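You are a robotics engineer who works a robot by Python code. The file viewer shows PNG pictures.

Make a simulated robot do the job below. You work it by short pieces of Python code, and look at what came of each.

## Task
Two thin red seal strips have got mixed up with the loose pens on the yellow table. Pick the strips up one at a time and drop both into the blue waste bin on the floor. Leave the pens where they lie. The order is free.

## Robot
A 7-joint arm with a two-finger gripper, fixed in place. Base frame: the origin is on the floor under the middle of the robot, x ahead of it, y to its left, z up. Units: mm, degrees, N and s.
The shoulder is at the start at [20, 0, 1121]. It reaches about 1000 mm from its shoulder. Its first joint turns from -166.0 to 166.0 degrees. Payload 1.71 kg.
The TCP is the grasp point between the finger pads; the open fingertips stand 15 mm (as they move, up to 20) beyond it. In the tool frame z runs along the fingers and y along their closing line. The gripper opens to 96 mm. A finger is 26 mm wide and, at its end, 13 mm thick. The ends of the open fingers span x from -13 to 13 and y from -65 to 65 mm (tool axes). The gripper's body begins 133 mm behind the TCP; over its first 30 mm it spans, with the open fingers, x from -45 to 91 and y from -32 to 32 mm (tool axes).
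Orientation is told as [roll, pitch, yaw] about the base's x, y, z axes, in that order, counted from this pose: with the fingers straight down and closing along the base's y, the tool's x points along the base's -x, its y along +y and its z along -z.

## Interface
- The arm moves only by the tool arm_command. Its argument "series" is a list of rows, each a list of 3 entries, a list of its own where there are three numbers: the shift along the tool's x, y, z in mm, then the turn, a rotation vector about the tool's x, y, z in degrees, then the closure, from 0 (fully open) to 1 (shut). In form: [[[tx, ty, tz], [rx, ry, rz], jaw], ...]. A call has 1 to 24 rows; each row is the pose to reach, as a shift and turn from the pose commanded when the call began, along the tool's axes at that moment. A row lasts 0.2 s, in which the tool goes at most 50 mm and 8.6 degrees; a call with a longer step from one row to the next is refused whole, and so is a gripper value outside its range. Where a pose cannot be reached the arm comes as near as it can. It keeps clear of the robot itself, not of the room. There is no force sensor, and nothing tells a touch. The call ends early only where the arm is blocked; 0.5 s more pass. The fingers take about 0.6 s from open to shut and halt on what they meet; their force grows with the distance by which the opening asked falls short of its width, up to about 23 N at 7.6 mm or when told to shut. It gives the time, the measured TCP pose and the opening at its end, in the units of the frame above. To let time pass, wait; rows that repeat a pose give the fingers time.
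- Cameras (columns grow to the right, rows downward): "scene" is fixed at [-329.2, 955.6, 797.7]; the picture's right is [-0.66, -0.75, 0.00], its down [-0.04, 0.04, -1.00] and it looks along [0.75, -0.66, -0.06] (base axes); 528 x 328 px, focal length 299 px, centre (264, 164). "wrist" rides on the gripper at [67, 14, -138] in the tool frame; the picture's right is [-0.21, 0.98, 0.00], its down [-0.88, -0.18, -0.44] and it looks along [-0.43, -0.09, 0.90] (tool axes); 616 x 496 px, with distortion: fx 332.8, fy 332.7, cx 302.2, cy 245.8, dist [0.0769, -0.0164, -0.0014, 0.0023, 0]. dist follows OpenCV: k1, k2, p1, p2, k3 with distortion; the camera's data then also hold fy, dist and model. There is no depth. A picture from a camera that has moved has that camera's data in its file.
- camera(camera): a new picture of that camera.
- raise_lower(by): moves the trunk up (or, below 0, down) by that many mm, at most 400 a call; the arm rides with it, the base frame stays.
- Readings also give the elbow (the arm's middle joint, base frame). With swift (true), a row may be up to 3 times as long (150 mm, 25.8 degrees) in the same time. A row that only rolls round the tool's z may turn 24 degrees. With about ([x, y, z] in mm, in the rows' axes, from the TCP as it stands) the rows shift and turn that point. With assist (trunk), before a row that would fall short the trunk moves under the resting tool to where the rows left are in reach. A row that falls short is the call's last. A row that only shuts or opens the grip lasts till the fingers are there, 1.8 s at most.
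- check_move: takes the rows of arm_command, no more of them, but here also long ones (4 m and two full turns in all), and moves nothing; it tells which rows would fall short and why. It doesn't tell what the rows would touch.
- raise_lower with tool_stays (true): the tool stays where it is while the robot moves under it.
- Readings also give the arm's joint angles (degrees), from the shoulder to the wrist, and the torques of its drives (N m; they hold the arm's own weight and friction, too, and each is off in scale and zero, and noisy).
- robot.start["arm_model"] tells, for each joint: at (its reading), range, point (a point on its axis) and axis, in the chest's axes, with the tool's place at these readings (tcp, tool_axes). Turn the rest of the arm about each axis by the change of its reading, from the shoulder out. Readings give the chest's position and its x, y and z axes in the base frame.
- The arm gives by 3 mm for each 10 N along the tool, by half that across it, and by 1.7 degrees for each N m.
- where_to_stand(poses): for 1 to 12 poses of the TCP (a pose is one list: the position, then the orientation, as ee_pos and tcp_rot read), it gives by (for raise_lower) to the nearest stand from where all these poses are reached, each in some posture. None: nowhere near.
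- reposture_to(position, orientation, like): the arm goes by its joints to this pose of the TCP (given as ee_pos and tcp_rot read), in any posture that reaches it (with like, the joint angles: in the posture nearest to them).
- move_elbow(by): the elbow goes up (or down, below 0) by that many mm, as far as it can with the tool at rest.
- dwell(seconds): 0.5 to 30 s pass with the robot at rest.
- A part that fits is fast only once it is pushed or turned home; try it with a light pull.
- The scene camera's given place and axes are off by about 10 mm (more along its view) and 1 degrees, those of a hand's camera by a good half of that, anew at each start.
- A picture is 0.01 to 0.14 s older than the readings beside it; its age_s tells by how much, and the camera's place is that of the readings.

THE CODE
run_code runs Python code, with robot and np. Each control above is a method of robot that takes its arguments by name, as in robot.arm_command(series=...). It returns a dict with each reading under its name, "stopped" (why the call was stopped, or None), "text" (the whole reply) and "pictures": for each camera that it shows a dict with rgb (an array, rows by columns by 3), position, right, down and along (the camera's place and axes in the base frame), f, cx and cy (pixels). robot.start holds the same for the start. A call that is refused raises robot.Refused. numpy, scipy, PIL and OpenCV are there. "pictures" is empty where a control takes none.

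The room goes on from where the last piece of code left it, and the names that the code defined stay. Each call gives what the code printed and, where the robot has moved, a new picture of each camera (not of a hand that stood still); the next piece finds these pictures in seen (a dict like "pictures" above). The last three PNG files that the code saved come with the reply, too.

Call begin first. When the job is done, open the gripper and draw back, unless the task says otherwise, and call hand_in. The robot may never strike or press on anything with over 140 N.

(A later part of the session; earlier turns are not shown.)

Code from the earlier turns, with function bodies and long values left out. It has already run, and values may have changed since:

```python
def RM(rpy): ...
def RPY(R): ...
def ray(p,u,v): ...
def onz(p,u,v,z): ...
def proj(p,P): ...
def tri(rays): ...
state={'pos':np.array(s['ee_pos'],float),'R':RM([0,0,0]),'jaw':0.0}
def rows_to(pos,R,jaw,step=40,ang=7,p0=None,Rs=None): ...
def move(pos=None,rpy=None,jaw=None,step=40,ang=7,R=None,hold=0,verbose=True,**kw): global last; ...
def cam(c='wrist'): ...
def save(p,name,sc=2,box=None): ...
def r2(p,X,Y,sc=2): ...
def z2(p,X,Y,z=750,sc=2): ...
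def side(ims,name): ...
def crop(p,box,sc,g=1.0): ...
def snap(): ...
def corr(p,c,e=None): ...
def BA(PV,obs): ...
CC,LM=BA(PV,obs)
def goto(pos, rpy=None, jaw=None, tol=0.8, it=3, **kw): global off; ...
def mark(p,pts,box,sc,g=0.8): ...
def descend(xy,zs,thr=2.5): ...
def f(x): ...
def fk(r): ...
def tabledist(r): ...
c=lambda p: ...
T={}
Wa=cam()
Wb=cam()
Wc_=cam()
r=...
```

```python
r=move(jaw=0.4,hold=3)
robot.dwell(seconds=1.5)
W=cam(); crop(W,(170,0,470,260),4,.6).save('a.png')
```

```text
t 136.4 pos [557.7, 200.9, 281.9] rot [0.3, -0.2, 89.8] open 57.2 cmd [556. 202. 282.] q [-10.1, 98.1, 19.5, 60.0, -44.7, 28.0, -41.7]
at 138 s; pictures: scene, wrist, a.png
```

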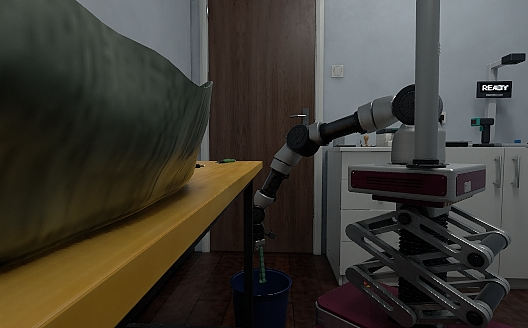

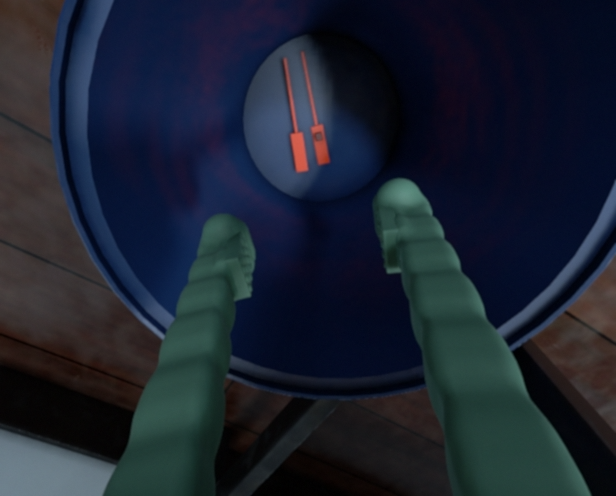

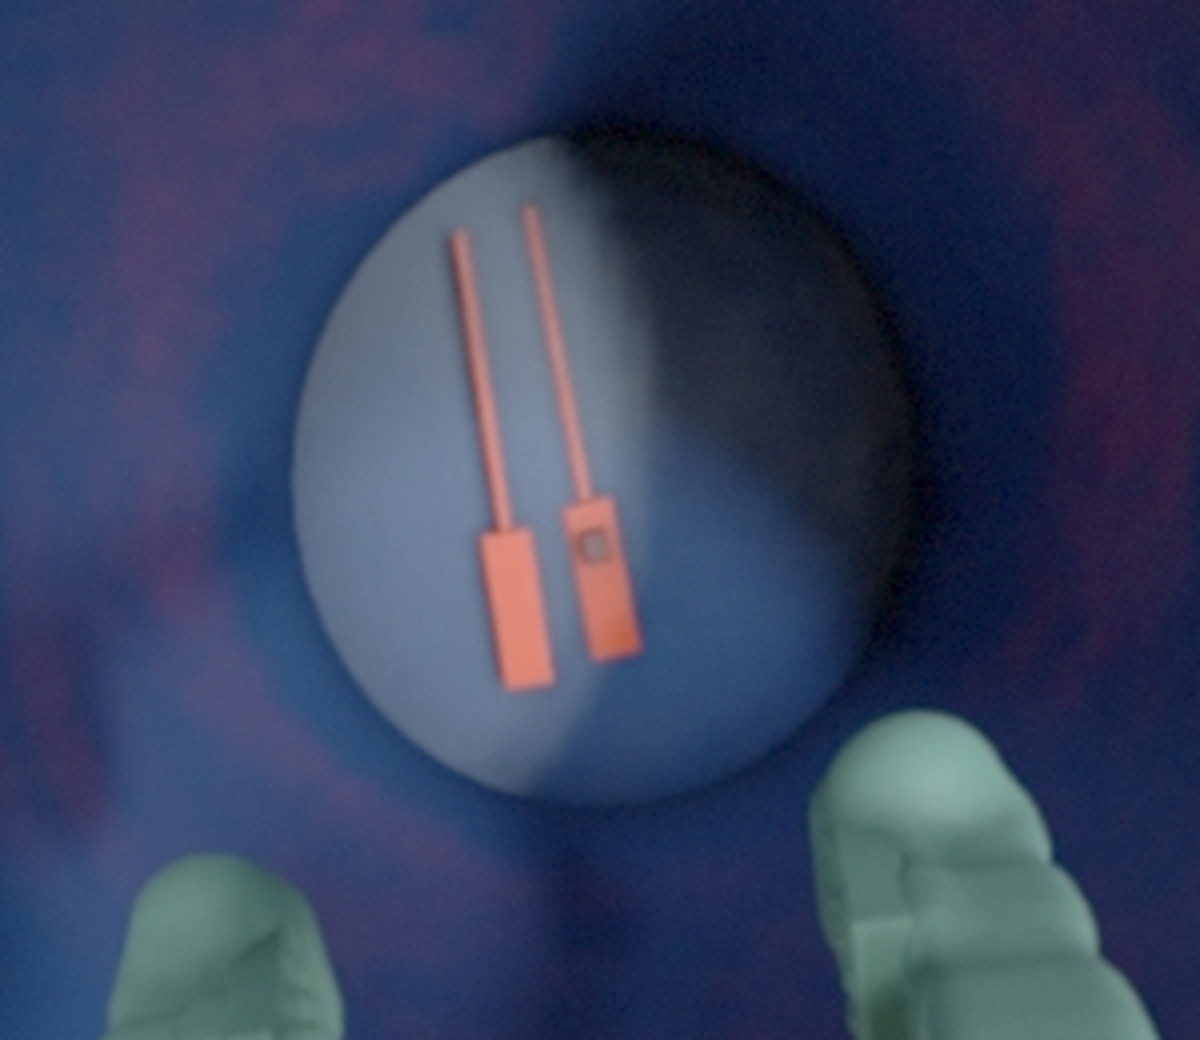

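```python
r=move([550,188,420],step=30); print(tabledist(r))
r=move([550,183,502],step=30)
r=robot.raise_lower(by=198); state['pos']=state['pos']+[0,0,198]
r=move([550,183,950],jaw=0.0)
r=move([480,300,1000],[0,0,30],hold=1); Wf1=cam()
r=move([300,520,1020],[0,0,0],hold=1); Wf2=cam()
pts=[LM[k]-[0,0,7.3] for k in ['pen1','pen2','pen2b','pen3','pen3t','corner']]+[T['latchlow'],T['rim']]
mark(c(Wf2),pts,(0,0,616,496),2).save('a.png')
r=move([500,230,1000],hold=1); Wf3=cam(); crop(Wf3,(100,0,616,400),2.4,.7).save('b.png')
```

```text
t 139.5 pos [550.6, 187.6, 422.1] rot [0.2, -0.3, 89.8] open 57.2 cmd [550. 188. 420.] q [-8.2, 76.8, 17.4, 84.6, -43.8, 24.9, -36.7]
[436.5 300.7 208.  107.7 107.7 125.5]
t 141.2 pos [554.1, 185.0, 501.2] rot [0.3, -0.2, 89.8] open 57.2 cmd [550. 183. 502.] q [-5.1, 67.7, 21.3, 90.9, -43.5, 29.3, -36.9]
t 146.2 pos [555.0, 184.4, 951.2] rot [0.1, -0.2, 89.8] open 96.1 cmd [550. 183. 950.] q [4.8, 42.4, 36.8, 96.0, -31.3, 51.4, -45.3]
t 148.6 pos [485.5, 300.9, 999.1] rot [-0.1, -0.3, 30.1] open 96.1 cmd [ 480.  300. 1000.] q [-18.1, 33.7, 23.0, 96.2, -16.7, 52.4, 17.7]
t 150.8 pos [302.8, 523.8, 1019.0] rot [0.0, 0.0, -0.2] open 96.1 cmd [ 300.  520. 1020.] q [-53.8, 38.2, 15.4, 82.8, -11.8, 60.3, 72.0]
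t 153.1 pos [505.3, 232.2, 997.9] rot [0.1, 0.0, -0.1] open 96.1 cmd [ 500.  230. 1000.] q [-15.9, 30.8, 14.6, 99.7, -10.1, 50.1, 35.1]
at 153 s; pictures: scene, wrist, a.png, b.png
```

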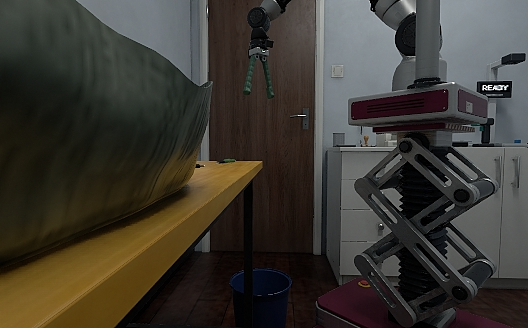

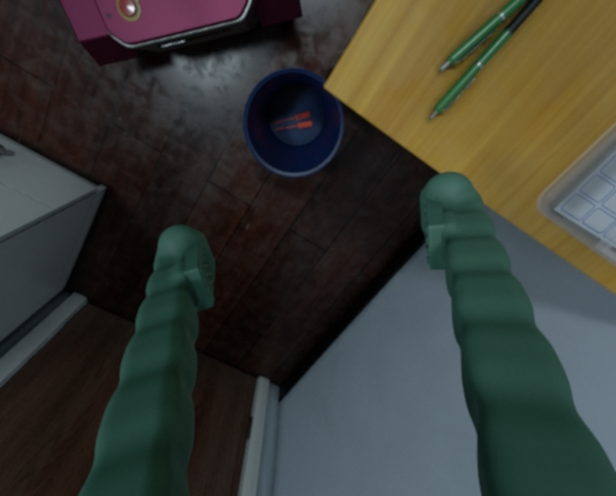

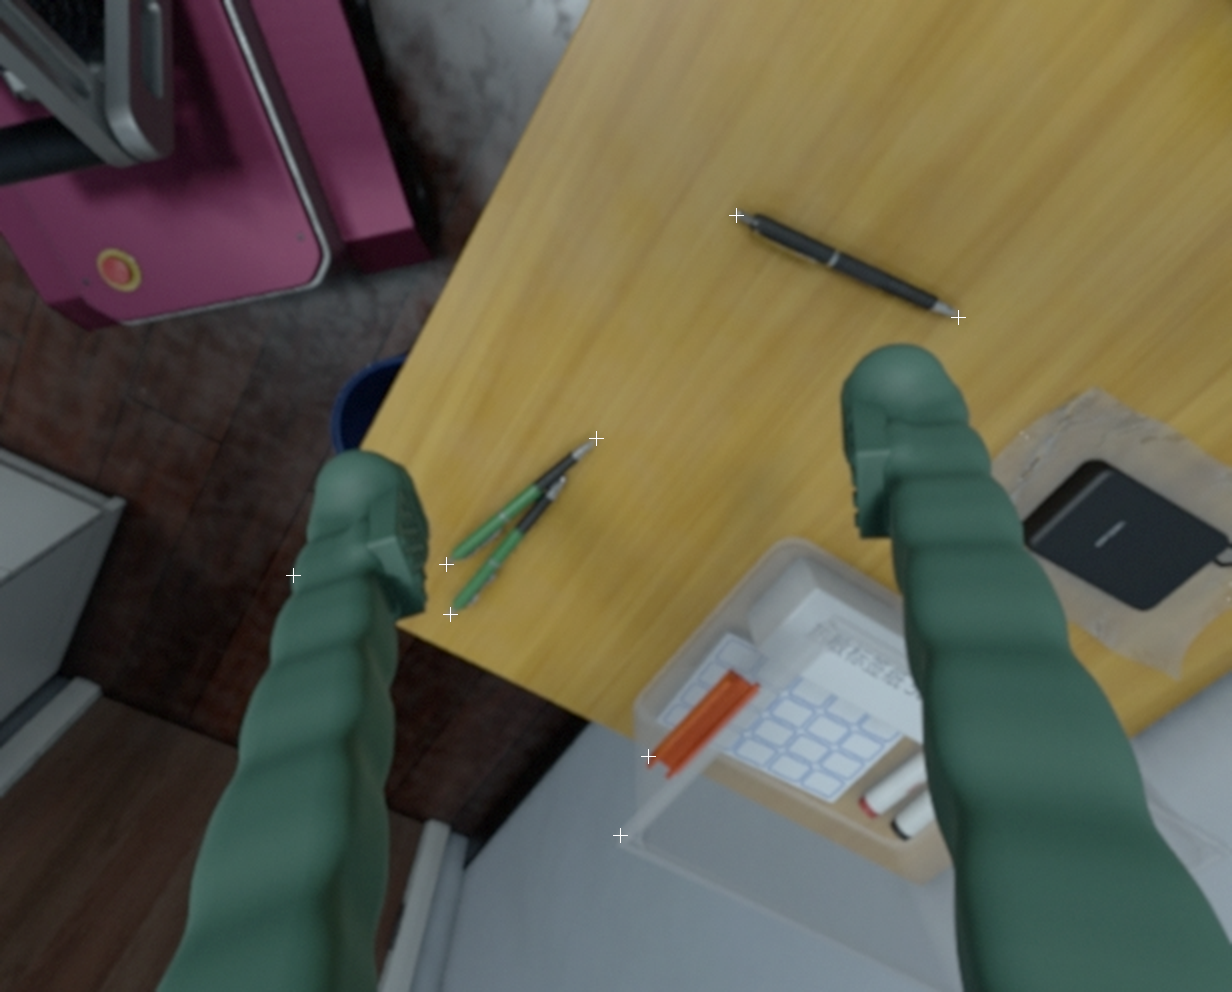

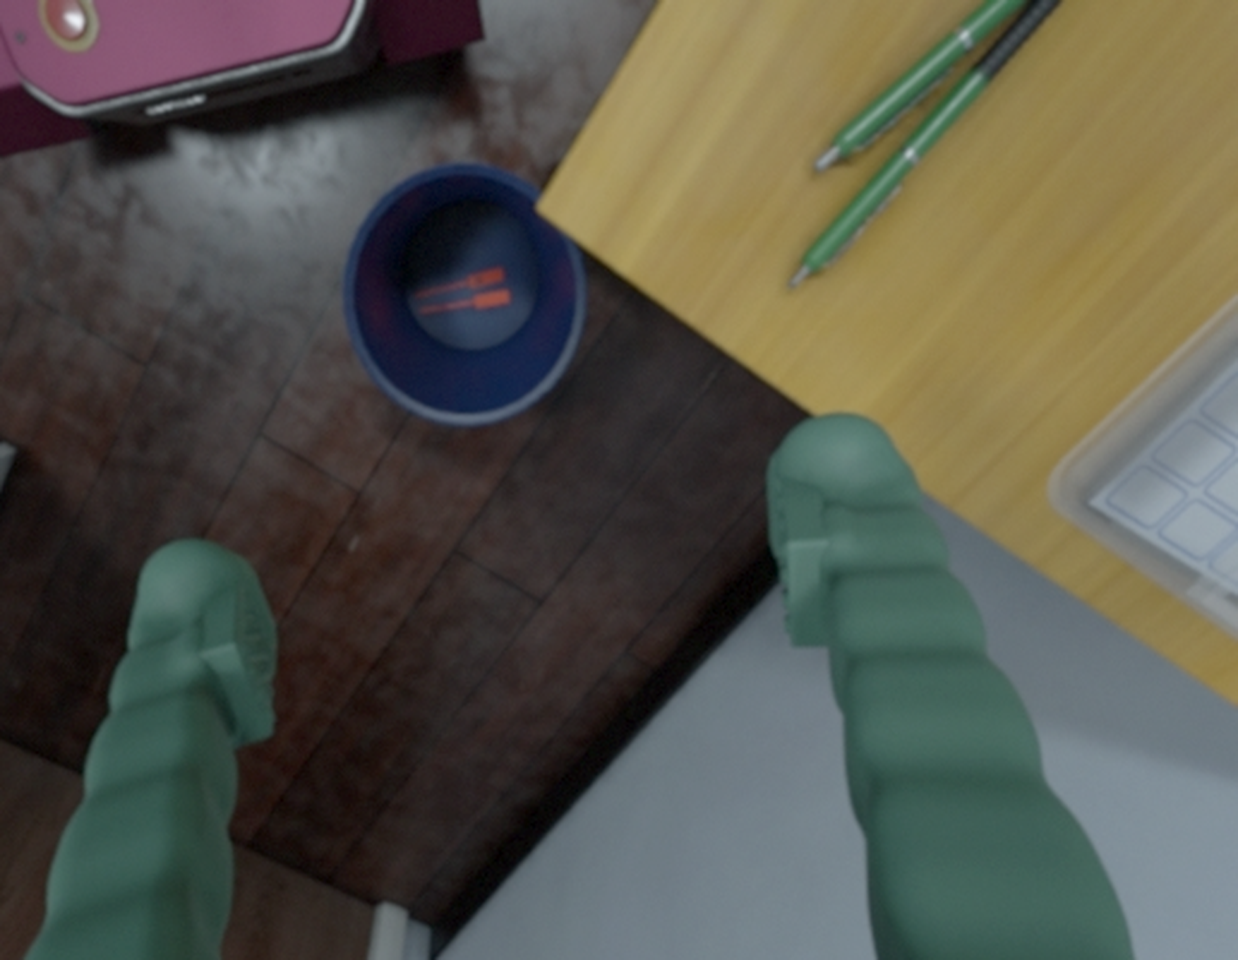

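Request:
hand_in()

```text
Handed in.
```

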